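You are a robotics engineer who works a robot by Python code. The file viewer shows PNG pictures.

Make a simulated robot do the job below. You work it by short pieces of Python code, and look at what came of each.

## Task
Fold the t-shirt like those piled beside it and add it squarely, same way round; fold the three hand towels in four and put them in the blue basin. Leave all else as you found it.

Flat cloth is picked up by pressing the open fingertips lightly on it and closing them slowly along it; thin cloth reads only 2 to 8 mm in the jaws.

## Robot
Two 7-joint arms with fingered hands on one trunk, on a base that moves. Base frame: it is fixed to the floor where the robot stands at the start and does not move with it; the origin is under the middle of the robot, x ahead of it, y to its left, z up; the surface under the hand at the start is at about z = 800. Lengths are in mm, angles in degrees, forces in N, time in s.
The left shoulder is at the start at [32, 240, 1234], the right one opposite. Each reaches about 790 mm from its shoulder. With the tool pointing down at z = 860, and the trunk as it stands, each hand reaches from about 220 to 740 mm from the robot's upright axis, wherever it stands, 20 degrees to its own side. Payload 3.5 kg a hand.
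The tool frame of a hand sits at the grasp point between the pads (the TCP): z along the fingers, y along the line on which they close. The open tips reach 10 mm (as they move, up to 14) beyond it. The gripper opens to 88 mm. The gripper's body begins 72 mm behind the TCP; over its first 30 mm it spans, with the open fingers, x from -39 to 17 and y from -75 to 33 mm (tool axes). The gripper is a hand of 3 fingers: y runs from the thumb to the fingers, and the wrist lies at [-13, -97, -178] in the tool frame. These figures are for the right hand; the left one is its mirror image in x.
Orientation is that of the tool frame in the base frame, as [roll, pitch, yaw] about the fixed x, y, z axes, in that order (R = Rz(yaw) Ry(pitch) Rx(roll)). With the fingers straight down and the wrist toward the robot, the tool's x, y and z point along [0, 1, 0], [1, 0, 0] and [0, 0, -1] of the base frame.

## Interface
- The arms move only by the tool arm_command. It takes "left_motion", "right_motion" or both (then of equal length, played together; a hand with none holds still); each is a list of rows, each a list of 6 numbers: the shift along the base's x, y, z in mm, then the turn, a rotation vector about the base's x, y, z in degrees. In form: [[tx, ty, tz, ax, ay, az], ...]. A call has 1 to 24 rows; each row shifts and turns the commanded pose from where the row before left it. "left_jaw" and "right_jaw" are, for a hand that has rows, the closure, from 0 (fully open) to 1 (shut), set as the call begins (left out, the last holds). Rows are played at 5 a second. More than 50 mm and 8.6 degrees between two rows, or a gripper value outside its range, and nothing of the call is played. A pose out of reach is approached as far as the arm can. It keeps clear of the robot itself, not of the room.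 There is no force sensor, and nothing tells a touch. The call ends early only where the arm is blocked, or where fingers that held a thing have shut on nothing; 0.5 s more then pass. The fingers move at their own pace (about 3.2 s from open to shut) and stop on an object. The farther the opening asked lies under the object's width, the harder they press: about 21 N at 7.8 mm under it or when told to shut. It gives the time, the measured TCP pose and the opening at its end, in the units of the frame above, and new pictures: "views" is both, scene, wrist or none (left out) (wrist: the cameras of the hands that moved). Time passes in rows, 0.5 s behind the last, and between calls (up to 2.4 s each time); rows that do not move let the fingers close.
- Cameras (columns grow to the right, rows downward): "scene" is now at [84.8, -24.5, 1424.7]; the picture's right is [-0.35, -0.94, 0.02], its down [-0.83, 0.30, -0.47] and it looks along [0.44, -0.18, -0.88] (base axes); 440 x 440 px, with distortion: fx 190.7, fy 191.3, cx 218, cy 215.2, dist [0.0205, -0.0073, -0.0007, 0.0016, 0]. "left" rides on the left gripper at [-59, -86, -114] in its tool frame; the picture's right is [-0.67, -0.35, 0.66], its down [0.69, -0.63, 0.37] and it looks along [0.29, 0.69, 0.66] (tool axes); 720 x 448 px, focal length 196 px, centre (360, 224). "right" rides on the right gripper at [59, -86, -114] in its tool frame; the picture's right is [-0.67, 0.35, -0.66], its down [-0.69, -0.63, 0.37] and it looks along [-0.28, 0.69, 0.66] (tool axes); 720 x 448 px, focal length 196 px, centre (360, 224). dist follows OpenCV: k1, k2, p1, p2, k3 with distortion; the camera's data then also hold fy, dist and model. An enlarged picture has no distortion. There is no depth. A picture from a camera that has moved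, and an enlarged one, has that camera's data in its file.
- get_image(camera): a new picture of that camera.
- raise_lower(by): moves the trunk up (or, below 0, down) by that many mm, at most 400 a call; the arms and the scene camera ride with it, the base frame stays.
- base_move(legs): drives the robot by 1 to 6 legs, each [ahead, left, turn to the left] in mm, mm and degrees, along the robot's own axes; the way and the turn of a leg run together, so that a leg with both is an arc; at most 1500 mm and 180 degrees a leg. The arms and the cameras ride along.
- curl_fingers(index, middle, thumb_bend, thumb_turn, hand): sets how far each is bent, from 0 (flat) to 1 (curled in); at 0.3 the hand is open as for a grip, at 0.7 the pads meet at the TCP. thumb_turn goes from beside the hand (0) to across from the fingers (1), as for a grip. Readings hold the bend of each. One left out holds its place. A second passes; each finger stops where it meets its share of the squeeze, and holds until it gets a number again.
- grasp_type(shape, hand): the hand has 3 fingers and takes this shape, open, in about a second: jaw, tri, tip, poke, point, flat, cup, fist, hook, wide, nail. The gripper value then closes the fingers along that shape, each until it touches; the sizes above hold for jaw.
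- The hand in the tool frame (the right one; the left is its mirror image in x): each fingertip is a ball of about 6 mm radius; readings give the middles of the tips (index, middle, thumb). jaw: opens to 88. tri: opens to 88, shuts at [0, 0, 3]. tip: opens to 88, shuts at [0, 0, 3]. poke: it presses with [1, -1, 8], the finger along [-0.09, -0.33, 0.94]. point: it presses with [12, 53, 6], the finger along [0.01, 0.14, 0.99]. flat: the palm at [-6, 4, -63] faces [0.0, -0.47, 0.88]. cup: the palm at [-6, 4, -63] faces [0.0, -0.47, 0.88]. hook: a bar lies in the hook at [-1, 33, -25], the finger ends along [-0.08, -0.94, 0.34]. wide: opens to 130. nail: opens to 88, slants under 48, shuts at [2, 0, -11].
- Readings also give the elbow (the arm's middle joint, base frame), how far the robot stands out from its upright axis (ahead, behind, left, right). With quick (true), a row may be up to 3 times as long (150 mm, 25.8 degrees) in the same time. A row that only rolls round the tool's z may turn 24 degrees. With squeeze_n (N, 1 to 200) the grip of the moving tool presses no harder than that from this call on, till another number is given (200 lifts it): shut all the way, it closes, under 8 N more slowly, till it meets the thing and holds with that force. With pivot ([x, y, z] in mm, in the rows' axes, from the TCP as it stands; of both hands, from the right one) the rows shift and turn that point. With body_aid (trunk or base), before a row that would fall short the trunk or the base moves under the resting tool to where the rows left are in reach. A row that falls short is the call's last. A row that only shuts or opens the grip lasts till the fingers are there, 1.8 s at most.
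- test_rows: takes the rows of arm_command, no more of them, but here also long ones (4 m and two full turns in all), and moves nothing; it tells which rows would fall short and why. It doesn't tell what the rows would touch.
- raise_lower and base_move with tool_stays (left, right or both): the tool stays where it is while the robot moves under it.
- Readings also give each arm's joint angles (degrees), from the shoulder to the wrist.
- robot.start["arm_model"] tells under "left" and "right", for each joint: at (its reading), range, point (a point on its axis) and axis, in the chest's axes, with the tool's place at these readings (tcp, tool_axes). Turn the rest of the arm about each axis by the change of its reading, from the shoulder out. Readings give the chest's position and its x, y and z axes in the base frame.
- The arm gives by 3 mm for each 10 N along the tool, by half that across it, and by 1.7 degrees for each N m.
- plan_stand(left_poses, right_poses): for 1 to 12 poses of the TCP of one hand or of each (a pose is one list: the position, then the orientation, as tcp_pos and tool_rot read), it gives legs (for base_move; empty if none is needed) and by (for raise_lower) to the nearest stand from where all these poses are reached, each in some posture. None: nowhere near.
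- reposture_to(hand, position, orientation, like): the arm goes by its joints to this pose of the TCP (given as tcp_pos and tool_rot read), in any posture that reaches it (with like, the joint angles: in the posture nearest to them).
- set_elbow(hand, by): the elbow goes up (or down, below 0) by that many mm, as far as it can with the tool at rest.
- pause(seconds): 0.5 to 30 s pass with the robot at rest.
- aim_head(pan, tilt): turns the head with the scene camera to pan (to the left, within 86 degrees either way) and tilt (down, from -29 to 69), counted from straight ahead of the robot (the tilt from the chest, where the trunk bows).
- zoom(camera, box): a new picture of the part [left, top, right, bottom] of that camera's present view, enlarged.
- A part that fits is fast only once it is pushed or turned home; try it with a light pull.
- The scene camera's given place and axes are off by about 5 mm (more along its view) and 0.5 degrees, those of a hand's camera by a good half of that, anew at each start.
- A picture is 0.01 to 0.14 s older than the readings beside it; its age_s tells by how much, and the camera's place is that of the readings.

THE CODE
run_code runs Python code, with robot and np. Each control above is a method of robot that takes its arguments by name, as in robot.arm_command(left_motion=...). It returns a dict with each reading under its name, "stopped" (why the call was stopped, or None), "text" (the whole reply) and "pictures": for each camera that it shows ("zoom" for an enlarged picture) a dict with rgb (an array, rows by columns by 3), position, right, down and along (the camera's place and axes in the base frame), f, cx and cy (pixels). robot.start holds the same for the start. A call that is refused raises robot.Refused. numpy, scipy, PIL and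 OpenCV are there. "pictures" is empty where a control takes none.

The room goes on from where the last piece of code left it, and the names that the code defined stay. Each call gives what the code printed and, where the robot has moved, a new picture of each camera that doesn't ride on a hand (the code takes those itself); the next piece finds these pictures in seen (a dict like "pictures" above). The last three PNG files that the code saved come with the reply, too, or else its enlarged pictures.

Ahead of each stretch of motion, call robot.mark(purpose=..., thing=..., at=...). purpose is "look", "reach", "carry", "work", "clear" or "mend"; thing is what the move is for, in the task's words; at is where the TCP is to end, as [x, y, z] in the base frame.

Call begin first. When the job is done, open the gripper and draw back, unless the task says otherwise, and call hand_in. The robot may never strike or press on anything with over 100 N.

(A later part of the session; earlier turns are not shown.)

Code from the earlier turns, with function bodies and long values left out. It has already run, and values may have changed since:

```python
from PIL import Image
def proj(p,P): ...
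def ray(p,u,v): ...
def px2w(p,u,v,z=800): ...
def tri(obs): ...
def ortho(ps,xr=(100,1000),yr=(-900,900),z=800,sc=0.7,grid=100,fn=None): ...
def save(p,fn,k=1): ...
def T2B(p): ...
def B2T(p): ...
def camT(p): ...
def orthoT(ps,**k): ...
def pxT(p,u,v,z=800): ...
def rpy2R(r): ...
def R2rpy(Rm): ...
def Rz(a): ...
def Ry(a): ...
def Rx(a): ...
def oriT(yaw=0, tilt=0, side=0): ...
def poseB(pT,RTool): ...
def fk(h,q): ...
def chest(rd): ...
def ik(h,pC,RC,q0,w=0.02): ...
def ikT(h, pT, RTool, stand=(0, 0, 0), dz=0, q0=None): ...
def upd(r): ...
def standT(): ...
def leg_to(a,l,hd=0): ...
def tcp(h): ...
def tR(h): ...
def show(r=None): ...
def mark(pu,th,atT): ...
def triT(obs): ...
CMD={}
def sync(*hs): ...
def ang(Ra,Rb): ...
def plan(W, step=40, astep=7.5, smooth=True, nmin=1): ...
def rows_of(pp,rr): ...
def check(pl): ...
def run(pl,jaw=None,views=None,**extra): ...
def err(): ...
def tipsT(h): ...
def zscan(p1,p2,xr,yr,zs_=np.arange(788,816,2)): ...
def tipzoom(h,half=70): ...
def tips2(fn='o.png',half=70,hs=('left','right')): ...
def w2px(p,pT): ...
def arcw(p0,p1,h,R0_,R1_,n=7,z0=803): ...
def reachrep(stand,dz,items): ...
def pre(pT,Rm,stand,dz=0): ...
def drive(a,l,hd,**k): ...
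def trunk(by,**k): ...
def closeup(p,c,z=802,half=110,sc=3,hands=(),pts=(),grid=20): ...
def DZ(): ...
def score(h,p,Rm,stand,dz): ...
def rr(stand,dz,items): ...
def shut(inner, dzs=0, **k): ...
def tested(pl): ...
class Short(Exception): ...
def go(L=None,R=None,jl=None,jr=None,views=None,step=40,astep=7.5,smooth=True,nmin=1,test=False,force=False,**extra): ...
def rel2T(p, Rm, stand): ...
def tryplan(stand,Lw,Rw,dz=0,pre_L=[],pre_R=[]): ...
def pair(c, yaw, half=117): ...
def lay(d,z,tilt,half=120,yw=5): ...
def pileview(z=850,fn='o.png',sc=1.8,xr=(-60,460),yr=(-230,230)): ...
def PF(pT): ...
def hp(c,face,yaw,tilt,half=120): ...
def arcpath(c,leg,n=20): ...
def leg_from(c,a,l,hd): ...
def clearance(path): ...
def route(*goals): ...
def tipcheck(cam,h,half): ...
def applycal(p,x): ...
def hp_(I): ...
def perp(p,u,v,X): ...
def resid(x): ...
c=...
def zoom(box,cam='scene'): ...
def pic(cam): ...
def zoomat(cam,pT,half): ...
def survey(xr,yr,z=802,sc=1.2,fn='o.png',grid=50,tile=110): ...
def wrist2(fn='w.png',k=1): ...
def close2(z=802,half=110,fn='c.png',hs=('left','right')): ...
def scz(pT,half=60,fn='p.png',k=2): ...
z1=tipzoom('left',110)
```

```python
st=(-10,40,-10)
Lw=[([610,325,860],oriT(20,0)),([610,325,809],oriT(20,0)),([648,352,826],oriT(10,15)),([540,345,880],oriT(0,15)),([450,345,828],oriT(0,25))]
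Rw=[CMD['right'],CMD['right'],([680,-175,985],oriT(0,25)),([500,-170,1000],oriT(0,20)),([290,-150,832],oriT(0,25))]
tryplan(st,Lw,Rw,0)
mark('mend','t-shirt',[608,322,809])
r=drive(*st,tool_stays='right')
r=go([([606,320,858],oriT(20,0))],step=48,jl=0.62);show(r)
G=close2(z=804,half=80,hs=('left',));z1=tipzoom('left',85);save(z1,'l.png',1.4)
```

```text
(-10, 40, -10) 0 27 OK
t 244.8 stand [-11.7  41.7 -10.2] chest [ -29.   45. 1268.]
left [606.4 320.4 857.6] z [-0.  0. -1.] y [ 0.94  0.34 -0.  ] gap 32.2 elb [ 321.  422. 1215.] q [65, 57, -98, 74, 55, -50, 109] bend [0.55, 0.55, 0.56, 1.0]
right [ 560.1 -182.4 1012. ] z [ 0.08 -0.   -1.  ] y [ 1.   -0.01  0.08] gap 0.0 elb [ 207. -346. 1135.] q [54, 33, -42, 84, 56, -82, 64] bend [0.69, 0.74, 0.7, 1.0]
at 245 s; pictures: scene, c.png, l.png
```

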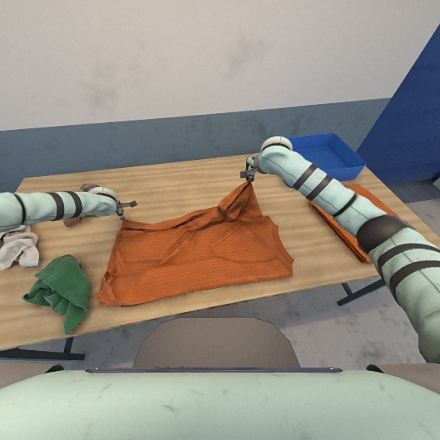

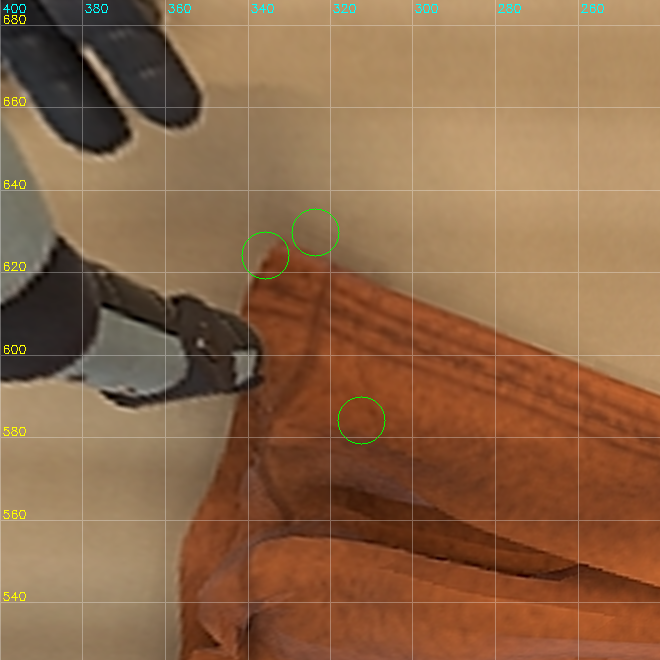

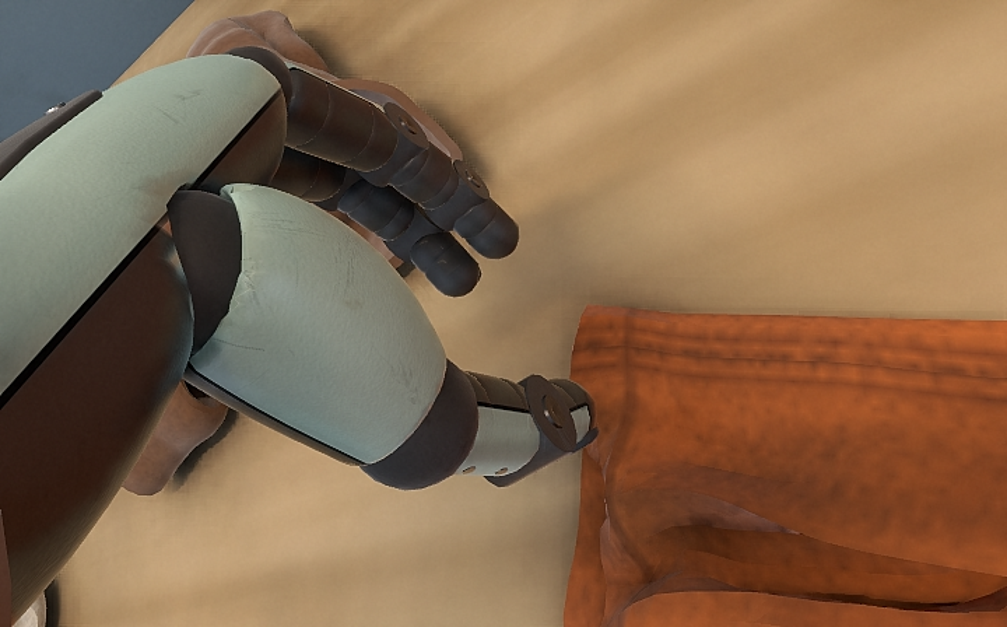

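```python
r=go([([607,311,830],oriT(20,-10)),([607,311,813],)],step=[20,8]);err()
r=go([([593,306,810.5],)],jl=1,nmin=6);err()
Lw=[([598,312,830],),([630,335,832],oriT(10,12))];Rw=[([600,-180,1008],oriT(0,15)),([670,-172,985],oriT(0,25))]
r=go(Lw,Rw,step=[14,18]);err()
ps=survey((150,750),(-450,450),sc=1.4,z=806);wrist2();
```

```text
left meas-cmd [ 0.4 -0.2  0.6] ang 0.1 gap 32.2 tips [[-6.0, 22.0, 3.0], [8.3, 21.8, 3.0], [0.1, -23.8, 3.6]]
right meas-cmd [ 0.1 -0.2 -0.2] ang 0.0 gap 0.0 tips [[5.9, 2.9, 3.5], [-8.6, -5.8, 0.7], [-0.3, -1.9, 2.6]]
left meas-cmd [ 0.4 -0.1  1.5] ang 0.2 gap 0.0 tips [[-5.7, 4.0, 4.0], [9.1, 4.2, 4.9], [0.0, -9.3, 4.7]]
right meas-cmd [-0.2 -0.2 -0.1] ang 0.0 gap 0.0 tips [[5.9, 2.9, 3.5], [-8.6, -5.8, 0.7], [-0.3, -1.9, 2.6]]
left meas-cmd [-0.2 -0.2  0.4] ang 0.3 gap 0.0 tips [[-5.0, -1.7, 1.2], [10.5, 2.0, 4.3], [1.9, -2.4, 3.1]]
right meas-cmd [-0.2  0.1 -0.3] ang 0.1 gap 0.0 tips [[5.9, 2.9, 3.5], [-8.6, -5.8, 0.7], [-1.6, -1.1, 1.4]]
at 250 s; pictures: scene, o.png, w.png
```

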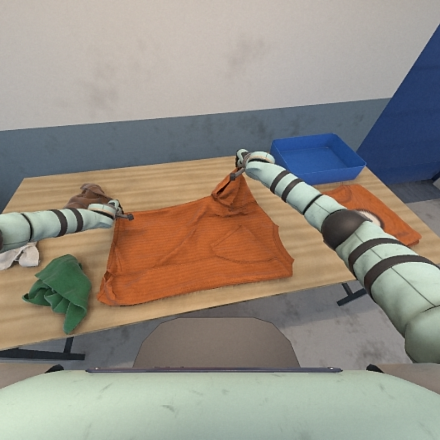

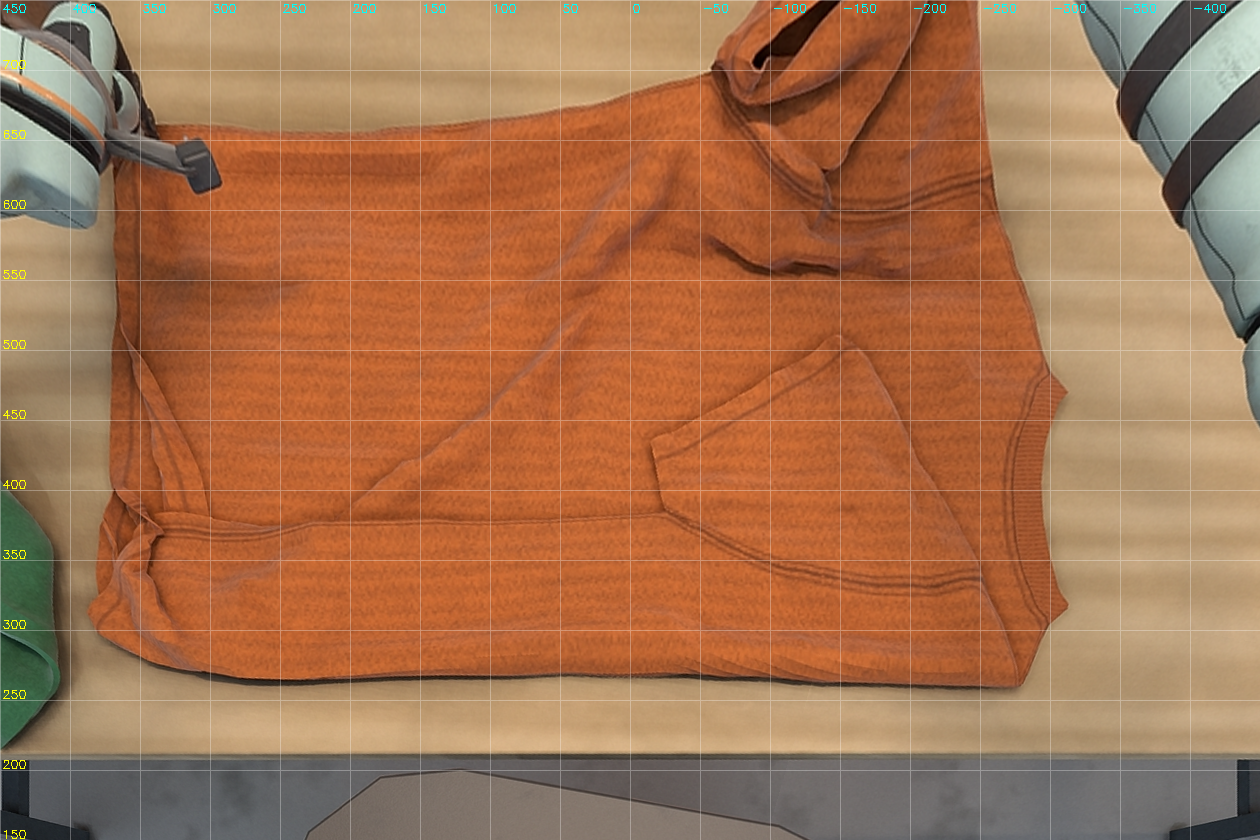

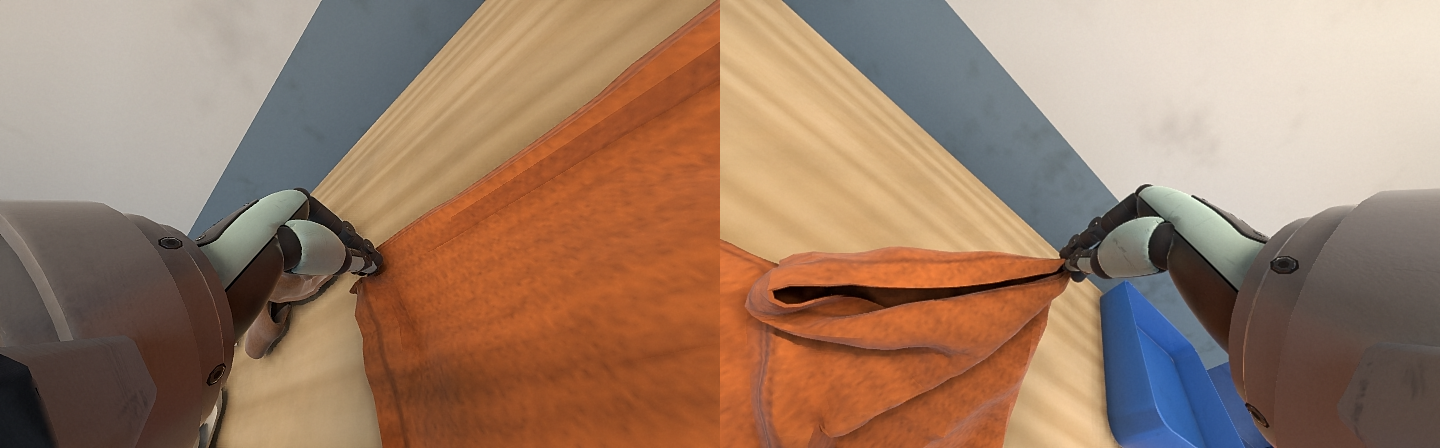

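```python
Lw=[([592,337,868],oriT(8,14)),([540,338,878],oriT(5,18)),([487,338,860],oriT(2,22)),([452,338,828],oriT(0,25))]
Rw=[([600,-152,1022],oriT(0,22)),([505,-140,1015],oriT(0,22)),([390,-137,950],oriT(0,24)),([312,-135,838],oriT(0,25))]
r=go(Lw,Rw,step=22);err()
ps=survey((150,750),(-450,450),sc=1.4,z=808);wrist2();
```

```text
left meas-cmd [-0.9 -0.5  0.6] ang 0.4 gap 0.0 tips [[-5.0, -0.8, 2.8], [10.5, 2.0, 4.3], [2.2, 0.2, 3.1]]
right meas-cmd [-0.8 -0.4  0.7] ang 0.2 gap 0.0 tips [[5.9, 2.9, 3.5], [-8.1, -7.5, -0.4], [-0.9, 0.3, 2.2]]
at 256 s; pictures: scene, o.png, w.png
```

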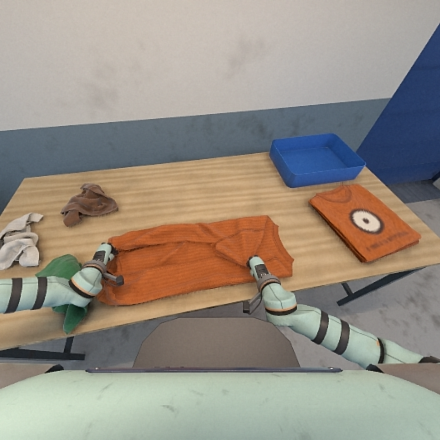

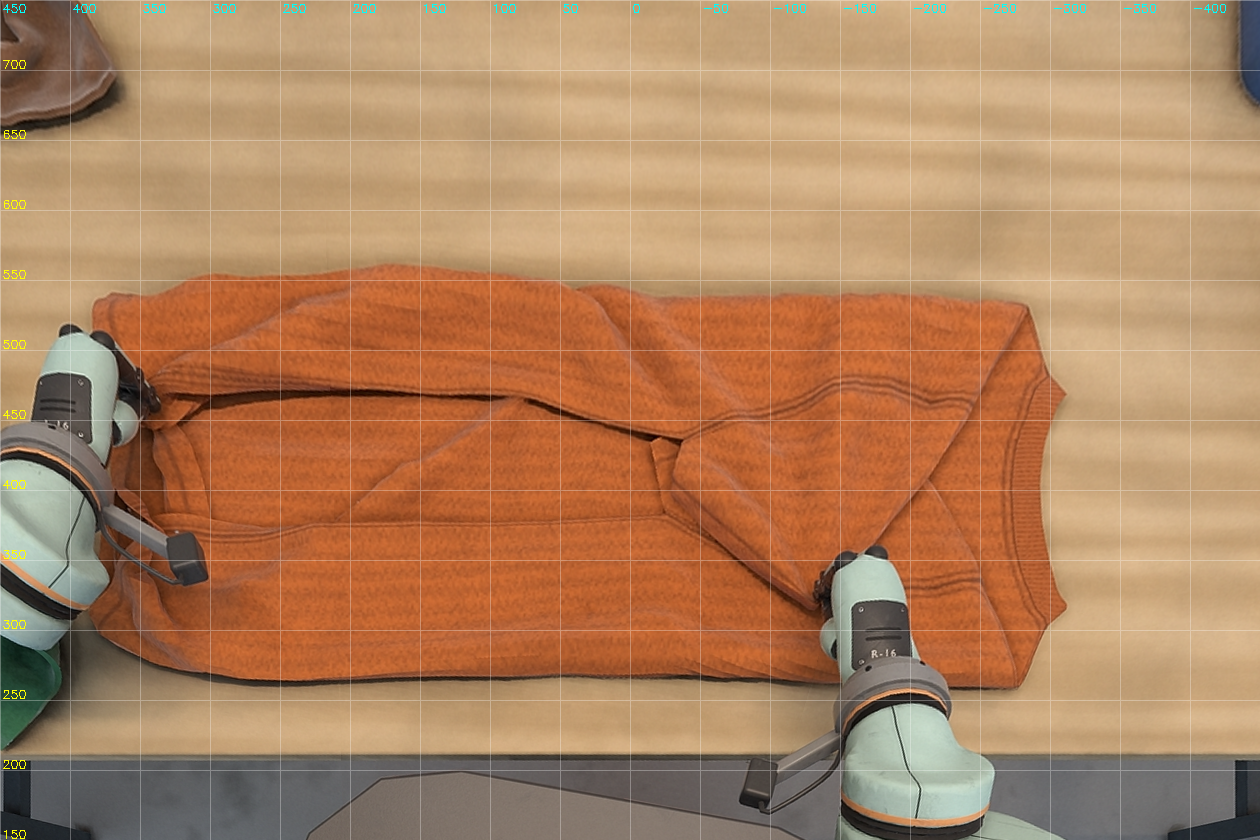

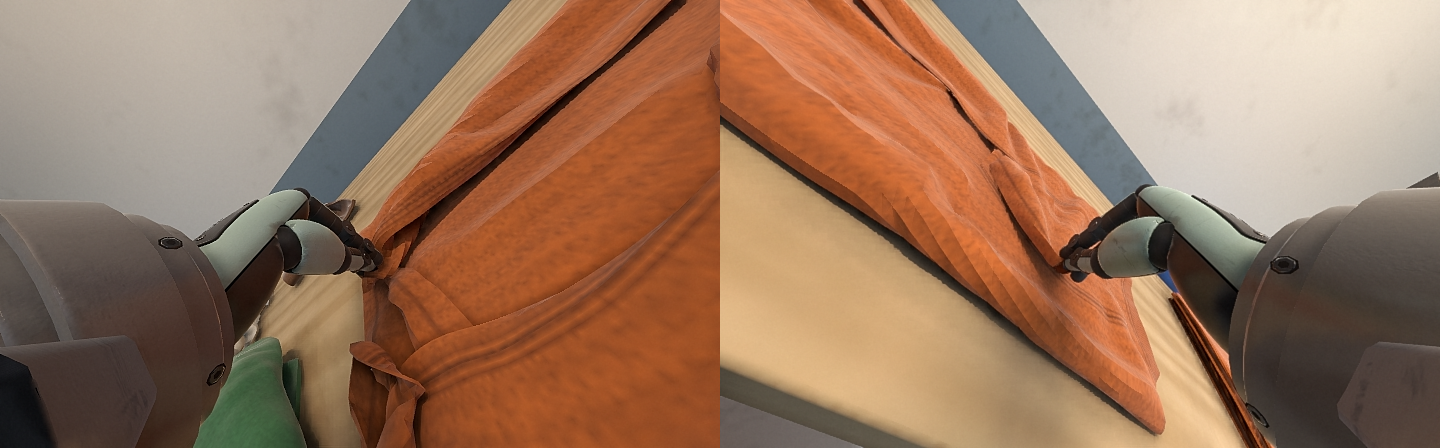

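```python
r=go([([420,350,826],)],[([302,-138,832],)],step=10)
ps=survey((150,750),(-450,450),sc=1.4,z=808)
```

```text
at 257 s; pictures: scene, o.png
```

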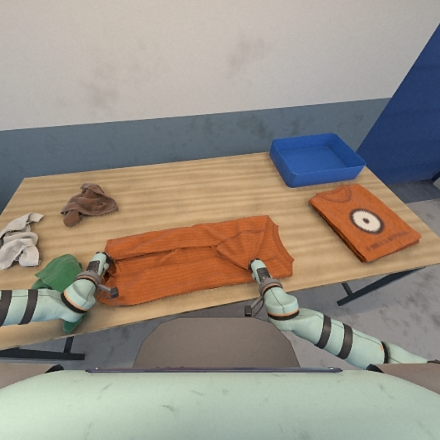

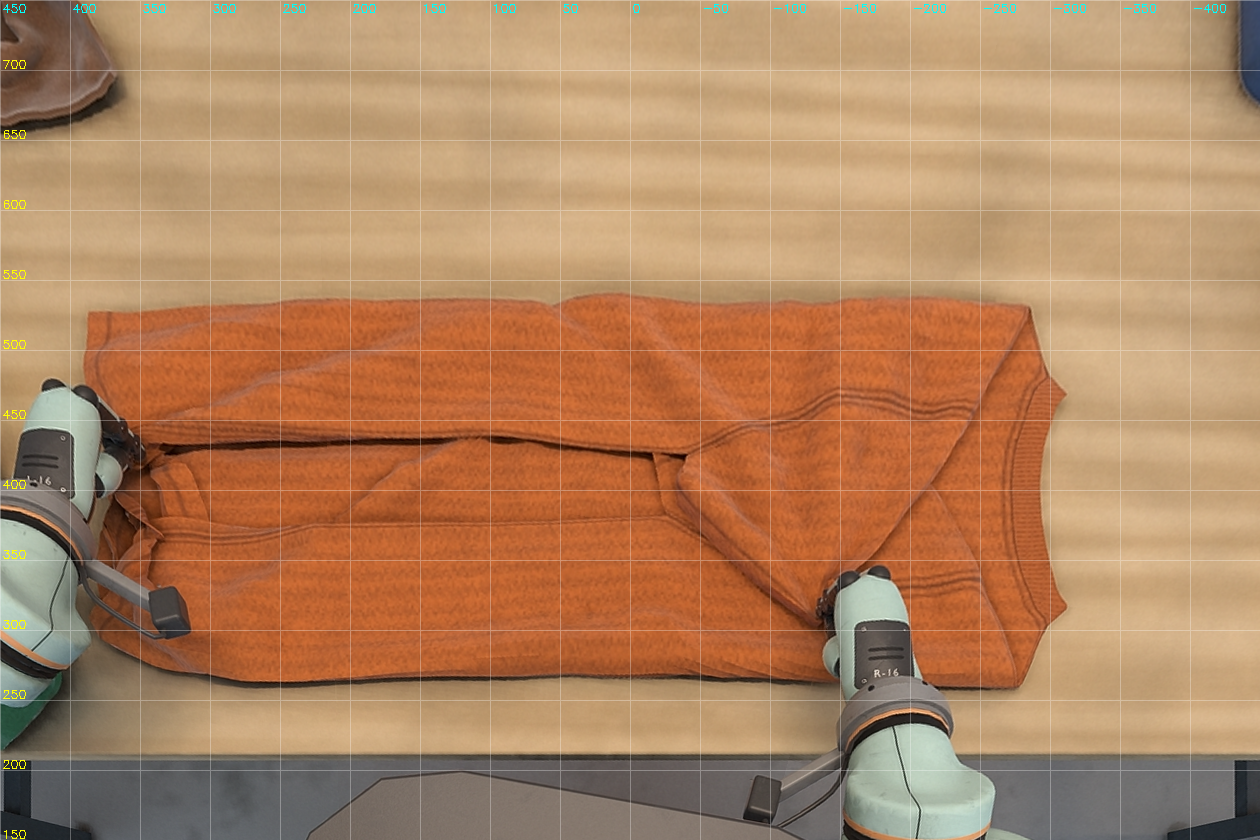

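```python
r=go([([415,352,829],)],[([298,-138,836],)],jl=0.62,jr=0.62,nmin=5)
r=go([([405,352,860],),([390,330,930],oriT(15,10))],[([292,-138,868],),([340,-110,940],oriT(15,10))],step=[15,35])
ps=survey((150,750),(-450,450),sc=1.4,z=808)
for st in [(-22,60,60),(-22,100,55),(-22,40,55)]:
    W=[hp([405,365,870],90,80,-15,105),hp([405,368,813],90,80,-15,105),hp([405,330,880],90,80,-8,105),hp([405,290,930],90,80,0,105)]
    tryplan(st,[w[0] for w in W],[w[1] for w in W]);
for st in [(-25,-560,60),(-25,-600,60)]:
    W=[hp([400,-170,940],90,80,10,105),hp([400,-240,870],90,80,22,105),hp([400,-270,832],90,80,28,105),hp([398,-265,818],90,80,25,112),hp([398,-250,1000],90,80,15,112)]
    tryplan(st,[w[0] for w in W],[w[1] for w in W]);
```

```text
(-22, 60, 60) 0 26 OK
(-22, 100, 55) 0 26 OK
(-22, 40, 55) 0 25 OK
(-25, -560, 60) 0 40 left hand would fall short: row 18, 19, 20 (row 18: the arm would meet the robot's body; short by 33.0 mm and 4.0 degrees; the last pose is in reach with the trunk moved by -50.0 mm; with body_aid the robot looks for a place from which the rows are in reach)

(-25, -600, 60) 0 39 left hand would fall short: row 18, 19 (row 18: the arm would meet the robot's body; short by 13.0 mm and 2.0 degrees; the last pose is in reach with the trunk moved by -50.0 mm; with body_aid the robot looks for a place from which the rows are in reach)
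at 260 s; pictures: scene, o.png
```

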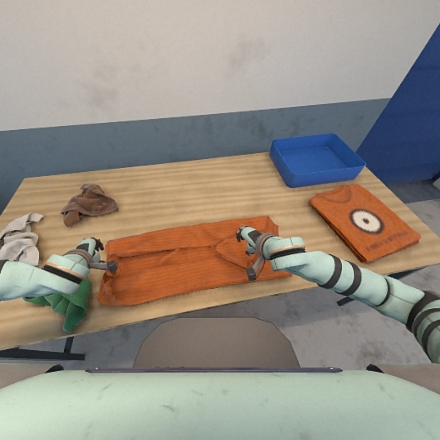

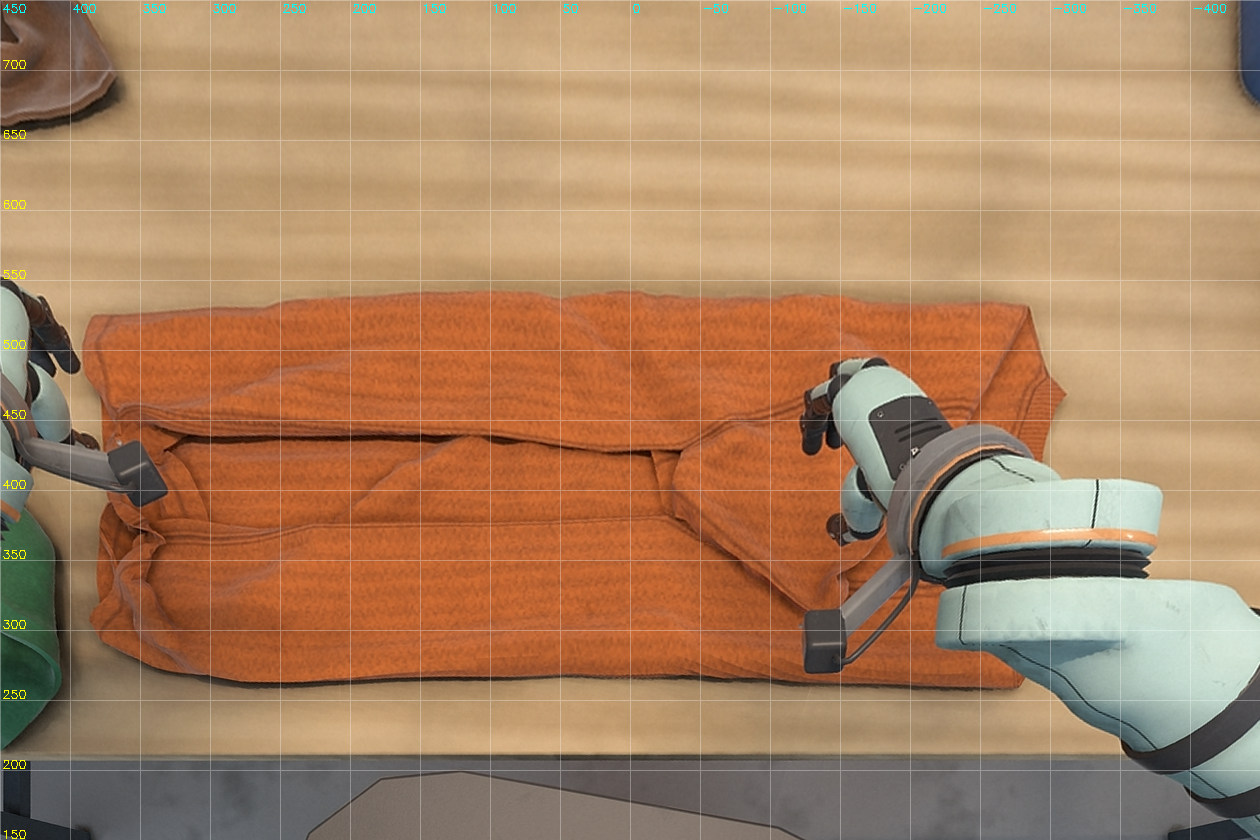

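```python
st=(-22,70,58)
mark('mend','t-shirt',[405,368,813])
pL=pre([312,364,885],oriT(80,-15),st);pR=pre([505,368,885],oriT(80,-15),st);print(pL[0],pR[0],route(st))
r=drive(*st);show(r)
```

```text
[ 385.34143117 -159.2301435   885.        ] [ 460.72936674 -336.94243675  885.        ] ([[2.145112023063645, 31.907155137499476, 68.19999999999999]], (467, 32))
t 263.5 stand [-24.9  68.6  56.6] chest [ -34.   55. 1268.]
left [-128.4  554.1  929.7] z [ 0.02  0.17 -0.98] y [0.14 0.97 0.17] gap 32.9 elb [-396.  462. 1246.] q [38, 86, -81, 136, 28, -87, 141] bend [0.55, 0.55, 0.56, 1.0]
right [255.6 334.1 939.6] z [ 0.03  0.17 -0.98] y [0.14 0.97 0.17] gap 34.0 elb [ 410.  -29. 1056.] q [25, 42, -52, 129, 34, -83, 73] bend [0.55, 0.55, 0.54, 1.0]
at 264 s; pictures: scene
```

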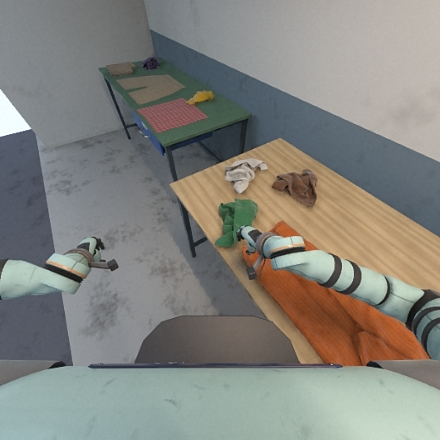

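```python
Lw=[([150,400,925],oriT(80,0)),([314,362,868],oriT(80,-12))];Rw=[([430,352,915],oriT(80,0)),([505,366,868],oriT(80,-12))]
r=go(Lw,Rw,step=48,jl=0.6,jr=0.6);show(r)
G=close2(z=806,half=80);tips2('t.png',half=90)
```

```text
t 266.9 stand [-24.8  68.7  56.5] chest [ -32.   55. 1268.]
left [314.4 361.8 868. ] z [-0.04 -0.2  -0.98] y [ 0.17  0.96 -0.2 ] gap 34.4 elb [  18.  376. 1120.] q [64, -5, -74, 59, 66, -104, 135] bend [0.54, 0.55, 0.54, 1.0]
right [506.6 365.6 867.8] z [-0.03 -0.2  -0.98] y [ 0.17  0.96 -0.2 ] gap 35.1 elb [ 458.   32. 1137.] q [46, 49, -54, 74, 80, -60, 23] bend [0.54, 0.54, 0.54, 1.0]
at 267 s; pictures: scene, c.png, t.png
```

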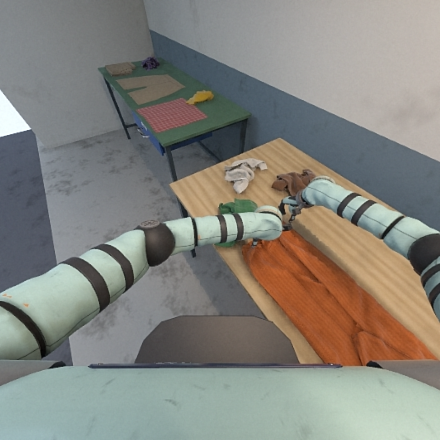

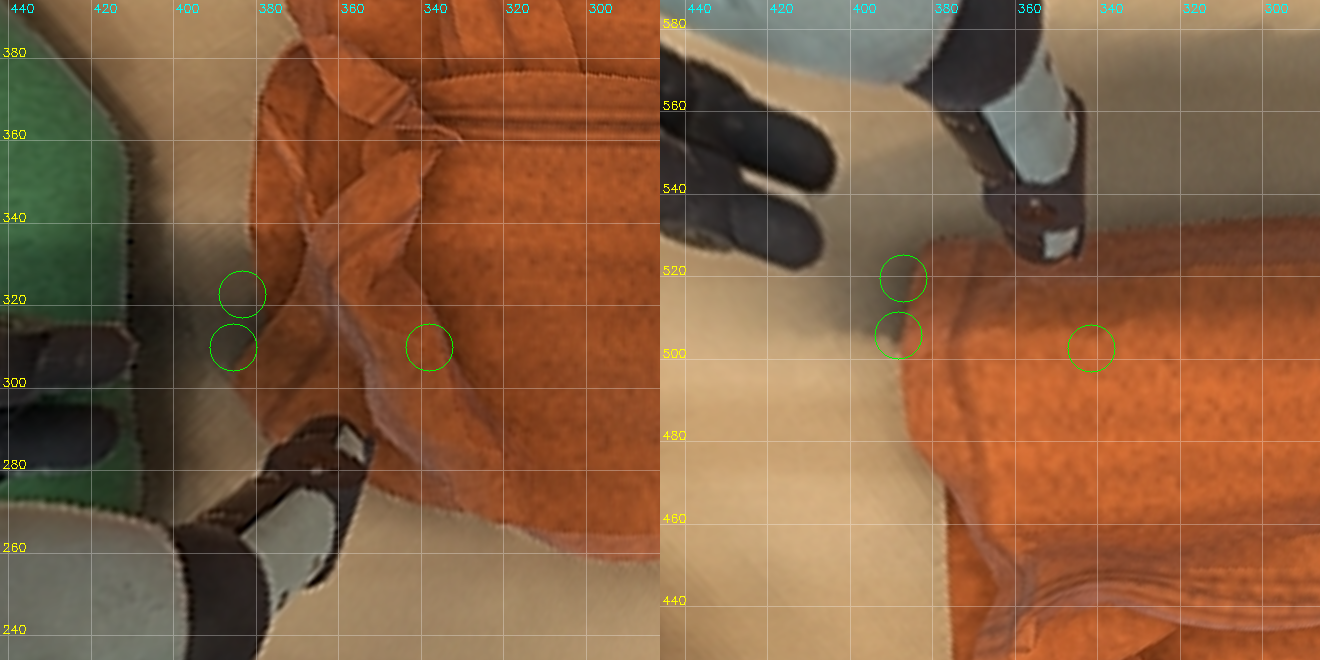

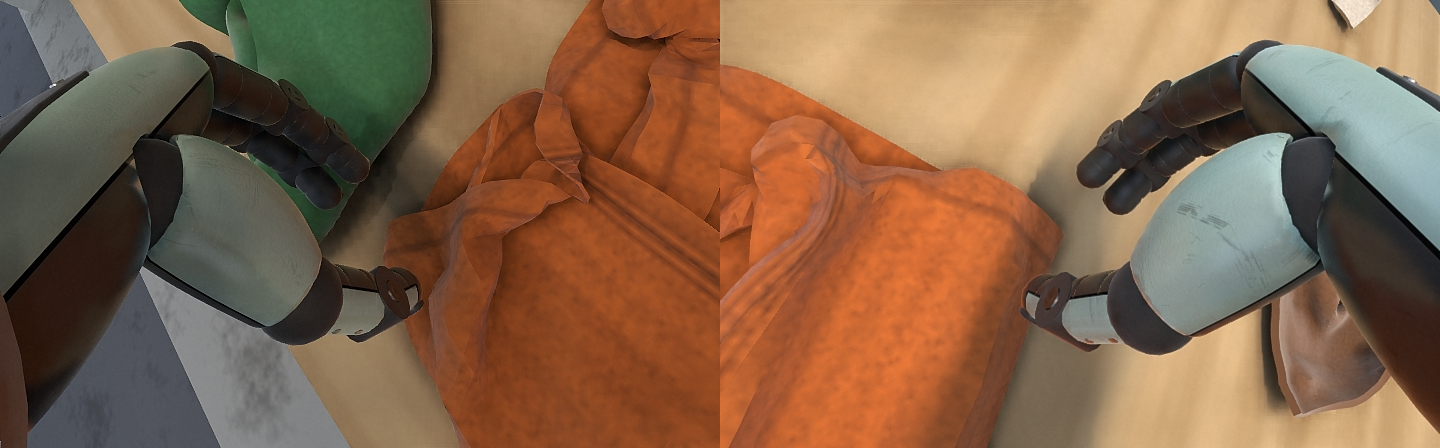

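```python
r=go([([304,364,830],),([304,364,813.5],)],[([506,368,830],),([506,368,813.5],)],step=[20,8]);err()
r=go([([301,349,810.5],)],[([503,353,810.5],)],jl=1,jr=1,nmin=7);err()
Lw=[([300,342,835],),([296,300,885],oriT(80,-4)),([292,262,925],oriT(80,3))];Rw=[([503,346,835],),([502,304,885],oriT(80,-4)),([500,266,925],oriT(80,3))]
r=go(Lw,Rw,step=[12,20,22]);err();wrist2();zc=scz([400,260,850],60)
```

```text
left meas-cmd [0.6 0.5 0.8] ang 0.3 gap 34.4 tips [[-5.2, 22.2, 2.9], [8.7, 23.5, 3.1], [0.4, -24.4, 2.1]]
right meas-cmd [ 0.5 -0.   1.3] ang 0.4 gap 35.1 tips [[4.7, 23.3, 3.4], [-9.1, 24.6, 3.7], [-0.2, -24.7, 2.3]]
left meas-cmd [0.1 0.8 1. ] ang 0.2 gap 0.0 tips [[-4.8, 2.1, 4.8], [9.3, 3.0, 4.2], [0.0, -10.1, 3.1]]
right meas-cmd [0.  1.1 1.8] ang 0.4 gap 0.0 tips [[4.5, 4.5, 4.1], [-9.5, 1.9, 5.0], [0.1, -7.8, 3.5]]
left meas-cmd [-0.1 -0.6  0.5] ang 0.3 gap 0.0 tips [[-4.8, 2.1, 4.8], [4.8, 2.8, 4.1], [-0.2, -9.3, 2.6]]
right meas-cmd [-0.2  0.1  0.7] ang 0.2 gap 0.0 tips [[6.2, 4.1, 3.7], [-8.5, 0.4, 5.4], [1.1, -6.2, 4.7]]
at 273 s; pictures: scene, w.png, p.png
```

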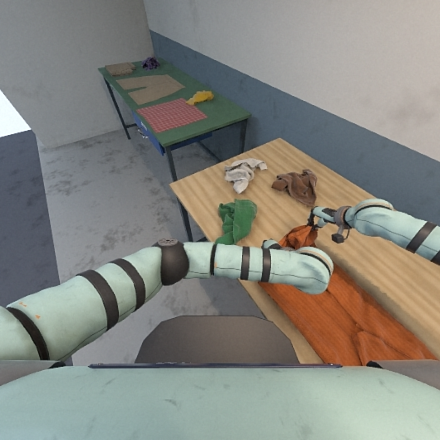

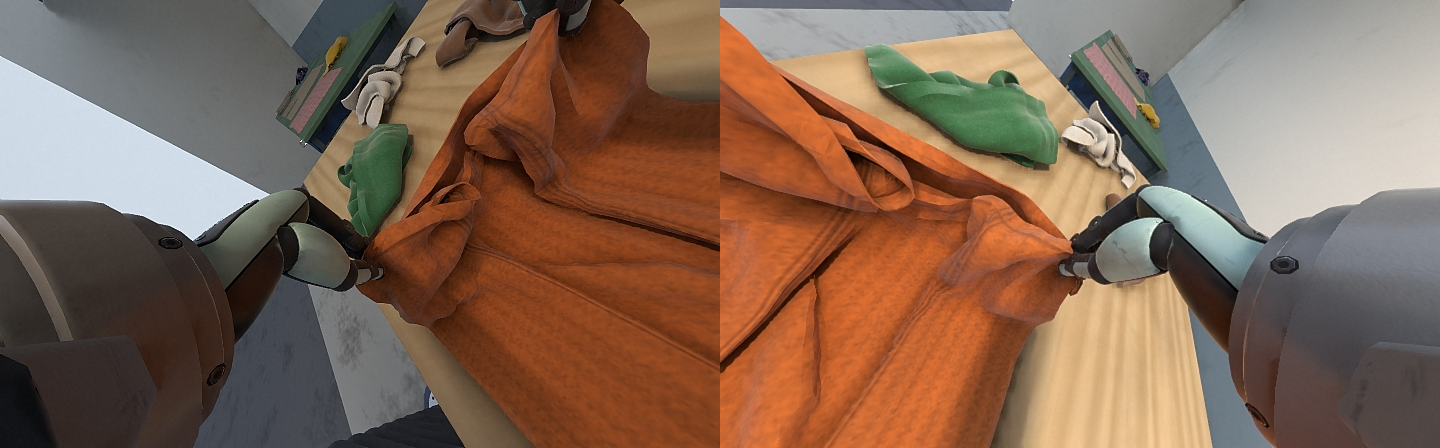

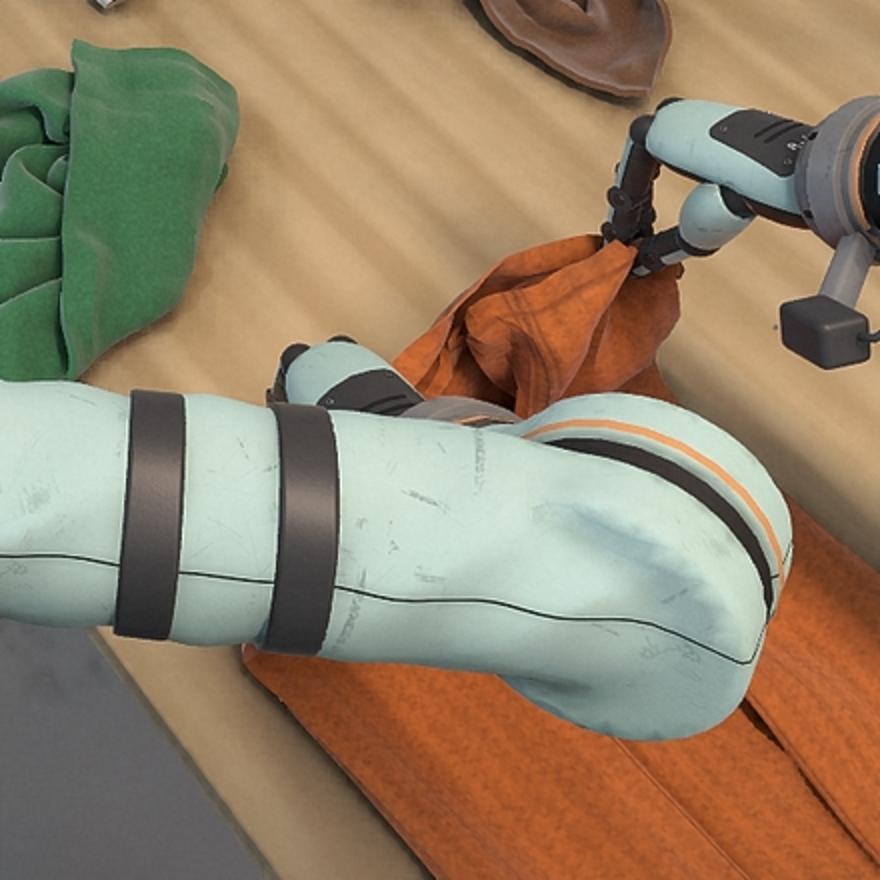

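```python
r=go([([284,250,962],oriT(80,5))],[([502,254,962],oriT(80,5))],step=18)
c=standT();r=drive(c[0],c[1]-410,c[2]);show(r)
print(route((-30,-610,60)))
r=drive(-30,-610,60,tool_stays='both');show(r)
Lw=[([282,-225,900],oriT(80,15)),([280,-262,848],oriT(80,25)),([280,-268,834],oriT(80,28))];Rw=[([502,-222,900],oriT(80,15)),([502,-262,848],oriT(80,25)),([502,-268,834],oriT(80,28))]
go(Lw,Rw,test=True)
ps=survey((150,650),(-400,150),sc=1.6,z=810)
```

```text
Traceback (most recent call last):
  File "code105", line 2, in <module>
    r=go([([284,250,962],oriT(80,5))],[([502,254,962],oriT(80,5))],step=18)
  File "code43", line 18, in go
    if not ok and not force: raise Short(t)
                             ^^^^^^^^^^^^^^
Short: left hand would fall short: row 1, 2, 3 (row 1: the arm would meet the robot's body; short by 6.0 mm and 0.0 degrees; the last pose is in reach with the trunk moved by -50.0 mm; with body_aid the robot looks for a place from which the rows are in reach)
left fingertips at the last pose, as now bent (base frame): [[361.0, 130.0, 959.0], [353.0, 135.0, 959.0], [351.0, 122.0, 959.0]]
right fingertips at the last pose, as now bent (base frame): [[557.0, 62.0, 959.0], [568.0, 52.0, 958.0], [556.0, 51.0, 958.0]]
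at 273 s; pictures: scene
```

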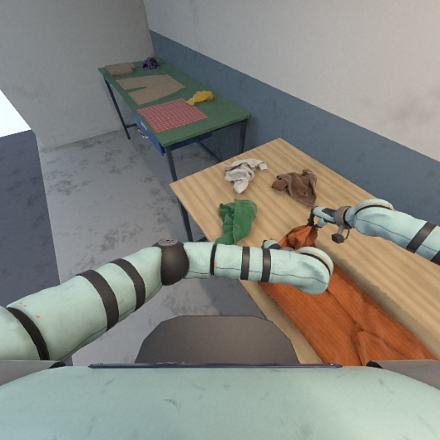

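```python
r=drive(-28,-125,60,tool_stays='both');show(r)
r=go([([284,235,962],oriT(80,5))],[([502,239,962],oriT(80,5))],step=20)
c=standT();print(route((c[0],c[1]-405,c[2])))
r=drive(c[0],c[1]-405,c[2]);show(r)
Lw=[([282,-225,900],oriT(80,15)),([280,-260,848],oriT(80,25)),([280,-266,834],oriT(80,28))];Rw=[([502,-222,900],oriT(80,15)),([502,-260,848],oriT(80,25)),([502,-266,834],oriT(80,28))]
go(Lw,Rw,test=True)
ps=survey((150,650),(-400,150),sc=1.6,z=810);wrist2();
```

```text
t 278.0 stand [ -31.  -125.    59.7] chest [ -37. -139. 1268.]
left [290.9 259.7 925.4] z [ 0.01  0.05 -1.  ] y [0.18 0.98 0.05] gap 0.0 elb [ -18.  220. 1147.] q [69, 2, -75, 68, 60, -109, 136] bend [0.69, 0.7, 0.7, 1.0]
right [498.7 263.6 925.3] z [ 0.01  0.05 -1.  ] y [0.18 0.98 0.05] gap 0.0 elb [ 454. -125. 1144.] q [47, 48, -48, 74, 71, -51, 26] bend [0.69, 0.71, 0.7, 1.0]
([[-349.6751979957425, -204.33368764508285, 0.0]], (159, 49))
t 282.4 stand [ -31.6 -535.9   59.5] chest [ -41. -549. 1268.]
left [ 281.4 -176.1  962. ] z [ 0.01  0.09 -1.  ] y [0.18 0.98 0.09] gap 0.0 elb [ -22. -188. 1148.] q [69, 3, -72, 77, 65, -123, 144] bend [0.69, 0.7, 0.7, 1.0]
right [ 499.1 -173.5  962.1] z [ 0.01  0.09 -1.  ] y [0.18 0.98 0.09] gap 0.0 elb [ 466. -572. 1160.] q [45, 55, -46, 84, 72, -53, 29] bend [0.69, 0.71, 0.7, 1.0]
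rows 4 left hand would fall short: row 4 (row 4: the arm would meet the robot's body; short by 32.0 mm and 6.0 degrees; the last pose is in reach with the trunk moved by -100.0 mm; with body_aid the robot looks for a place from which the rows are in reach)
left
at 282 s; pictures: scene, o.png, w.png
```

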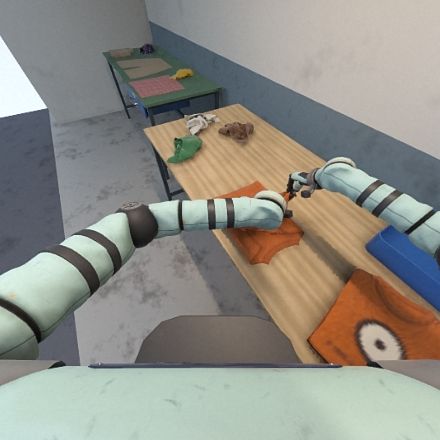

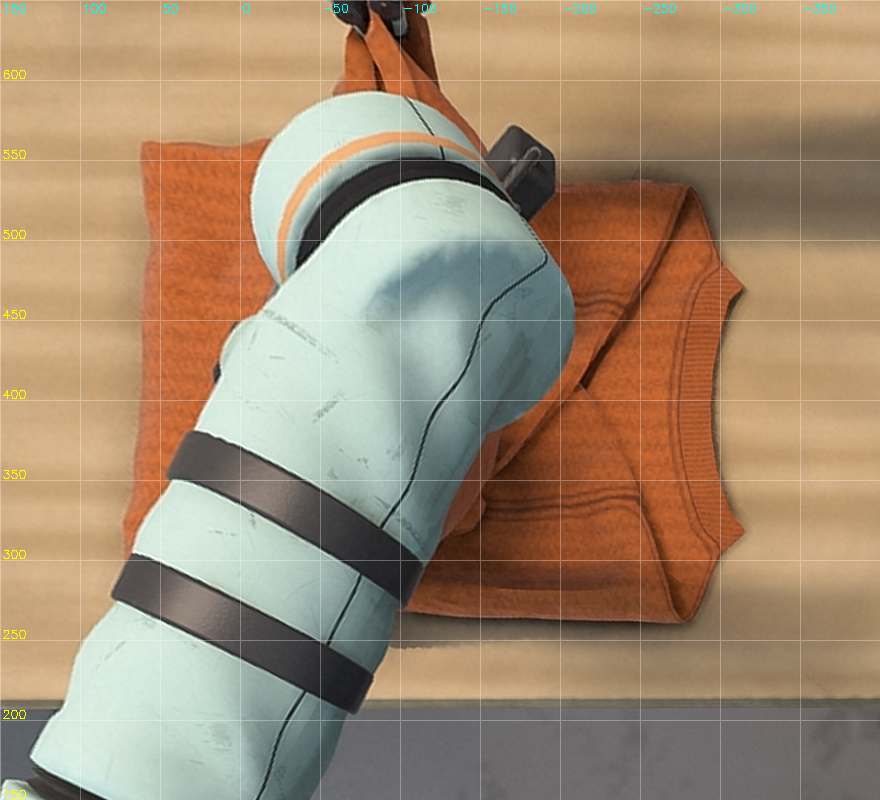

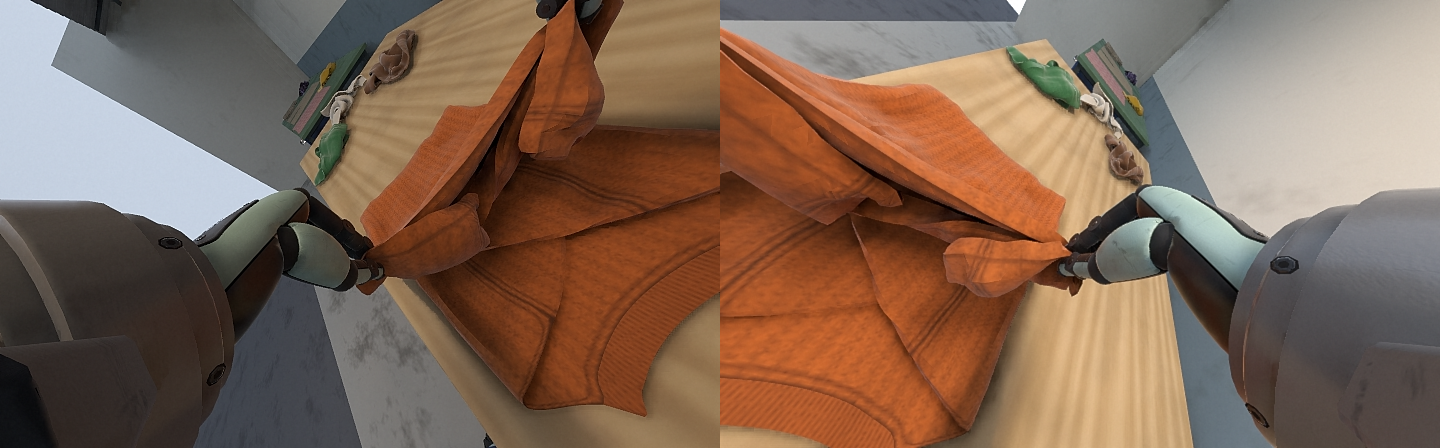

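```python
print(tcp('left'),tcp('right'),standT(),DZ())
print(Lw,Rw)
```

```text
[ 281.44487494 -176.14332905  962.        ] [ 499.13765271 -173.54438524  962.1       ] [ -31.6427897  -535.91124625   59.5       ] 32.0
[([282, -225, 900], array([[-0.98480775,  0.16773126,  0.04494346],
       [ 0.17364818,  0.95125124,  0.254887  ],
       [ 0.        ,  0.25881905, -0.96592583]])), ([280, -260, 848], array([[-0.98480775,  0.1573787 ,  0.07338689],
       [ 0.17364818,  0.89253894,  0.41619774],
       [ 0.        ,  0.42261826, -0.90630779]])), ([280, -266, 834], array([[-0.98480775,  0.15332224,  0.08152288],
       [ 0.17364818,  0.86953363,  0.46233923],
       [ 0.        ,  0.46947156, -0.88294759]]))] [([502, -222, 900], array([[-0.98480775,  0.16773126,  0.04494346],
       [ 0.17364818,  0.95125124,  0.254887  ],
       [ 0.        ,  0.25881905, -0.96592583]])), ([502, -260, 848], array([[-0.98480775,  0.1573787 ,  0.07338689],
       [ 0.17364818,  0.89253894,  0.41619774],
       [ 0.        ,  0.42261826, -0.90630779]])), ([502, -266, 834], array([[-0.98480775,  0.15332224,  0.08152288],
       [ 0.17364818,  0.86953363,  0.46233923],
       [ 0.        ,  0.46947156, -0.88294759]]))]
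at 282 s; pictures: none, as the robot has not moved
```

```python
ps=survey((200,620),(-420,200),z=803,sc=1.5)
Image.fromarray(ps[0]['rgb']).resize((880,880)).save('s.png')
for s in [(-30,-610,60),(-30,-640,60),(-35,-640,62),(-30,-580,60)]:
    print(route(s)[1])
    try:
        tryplan(s,Lw,Rw,pre_L=[pre(tcp('left'),tR('left'),s)],pre_R=[pre(tcp('right'),tR('right'),s)])
    except Exception as e: print(e)
```

```text
(117, 48)
(-30, -610, 60) 0 7 OK
(102, 48)
(-30, -640, 60) 0 9 OK
(104, 50)
(-35, -640, 62) 0 9 left hand would fall short: row 9 (row 9: the arm would meet the robot's body; short by 9.0 mm and 2.0 degrees; the last pose is in reach with the trunk moved by -50.0 mm; with body_aid the robot looks for a place from which the rows are in reach)

(132, 48)
(-30, -580, 60) 0 6 left hand would fall short: row 6 (row 6: the arm would meet the robot's body; short by 12.0 mm and 2.0 degrees; the last pose is in reach with the trunk moved by -50.0 mm; with body_aid the robot looks for a place from which the rows are in reach)
at 282 s; pictures: scene, o.png, s.png
```

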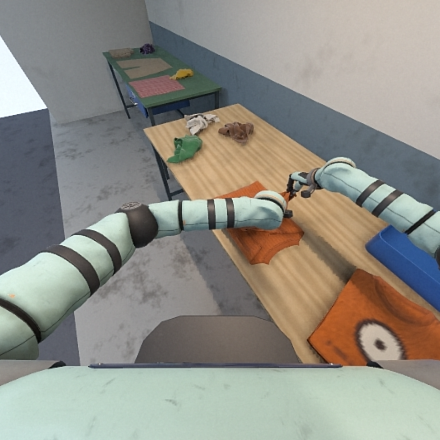

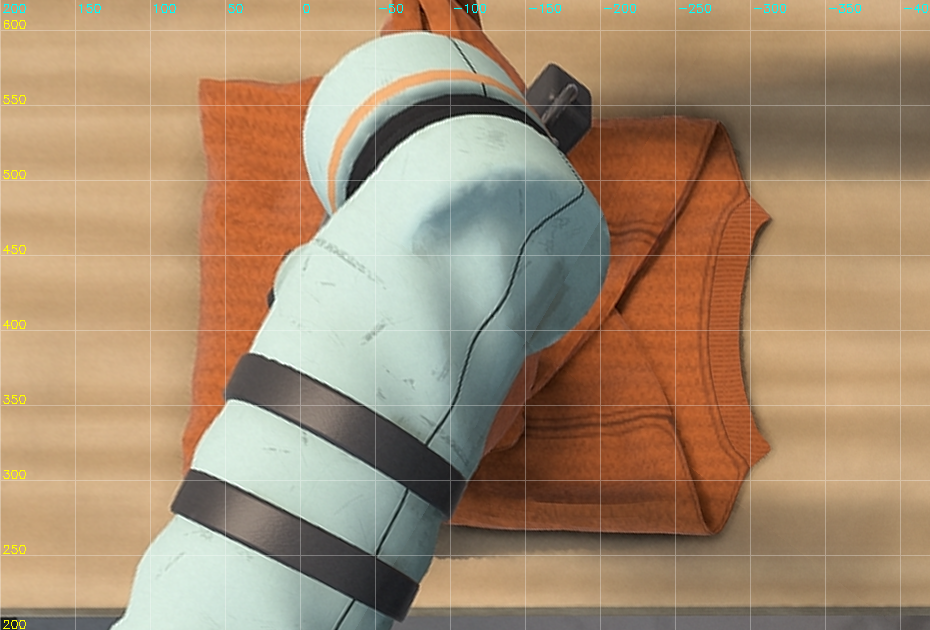

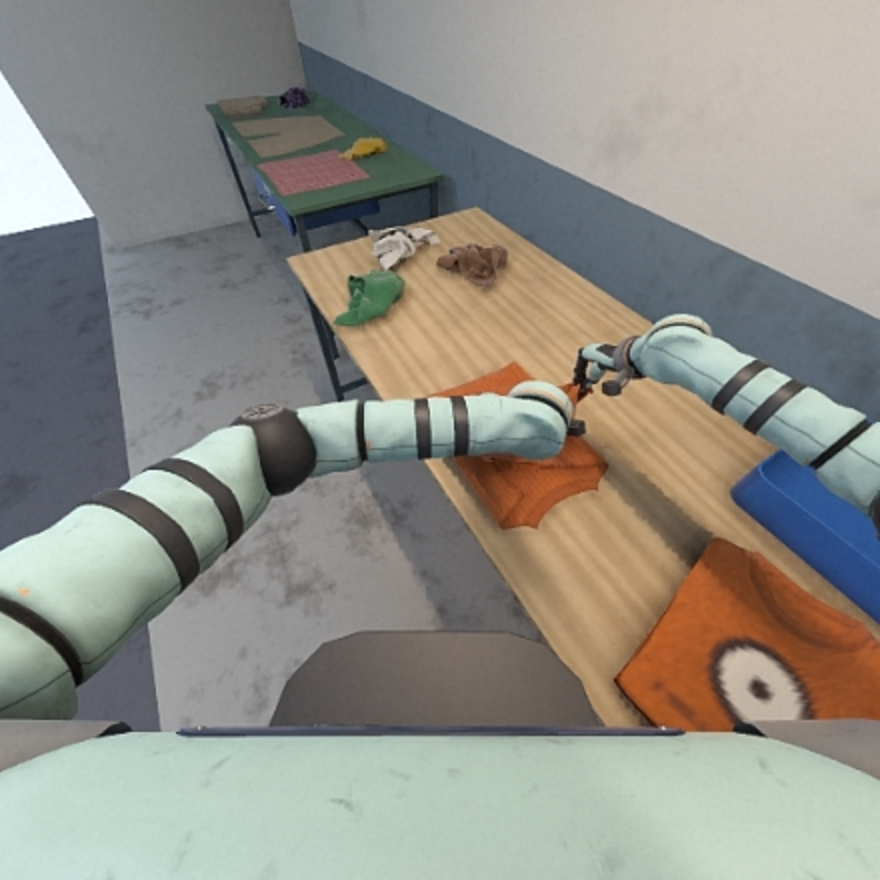

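```python
G=wrist2()
```

```text
at 282 s; pictures: w.png
```

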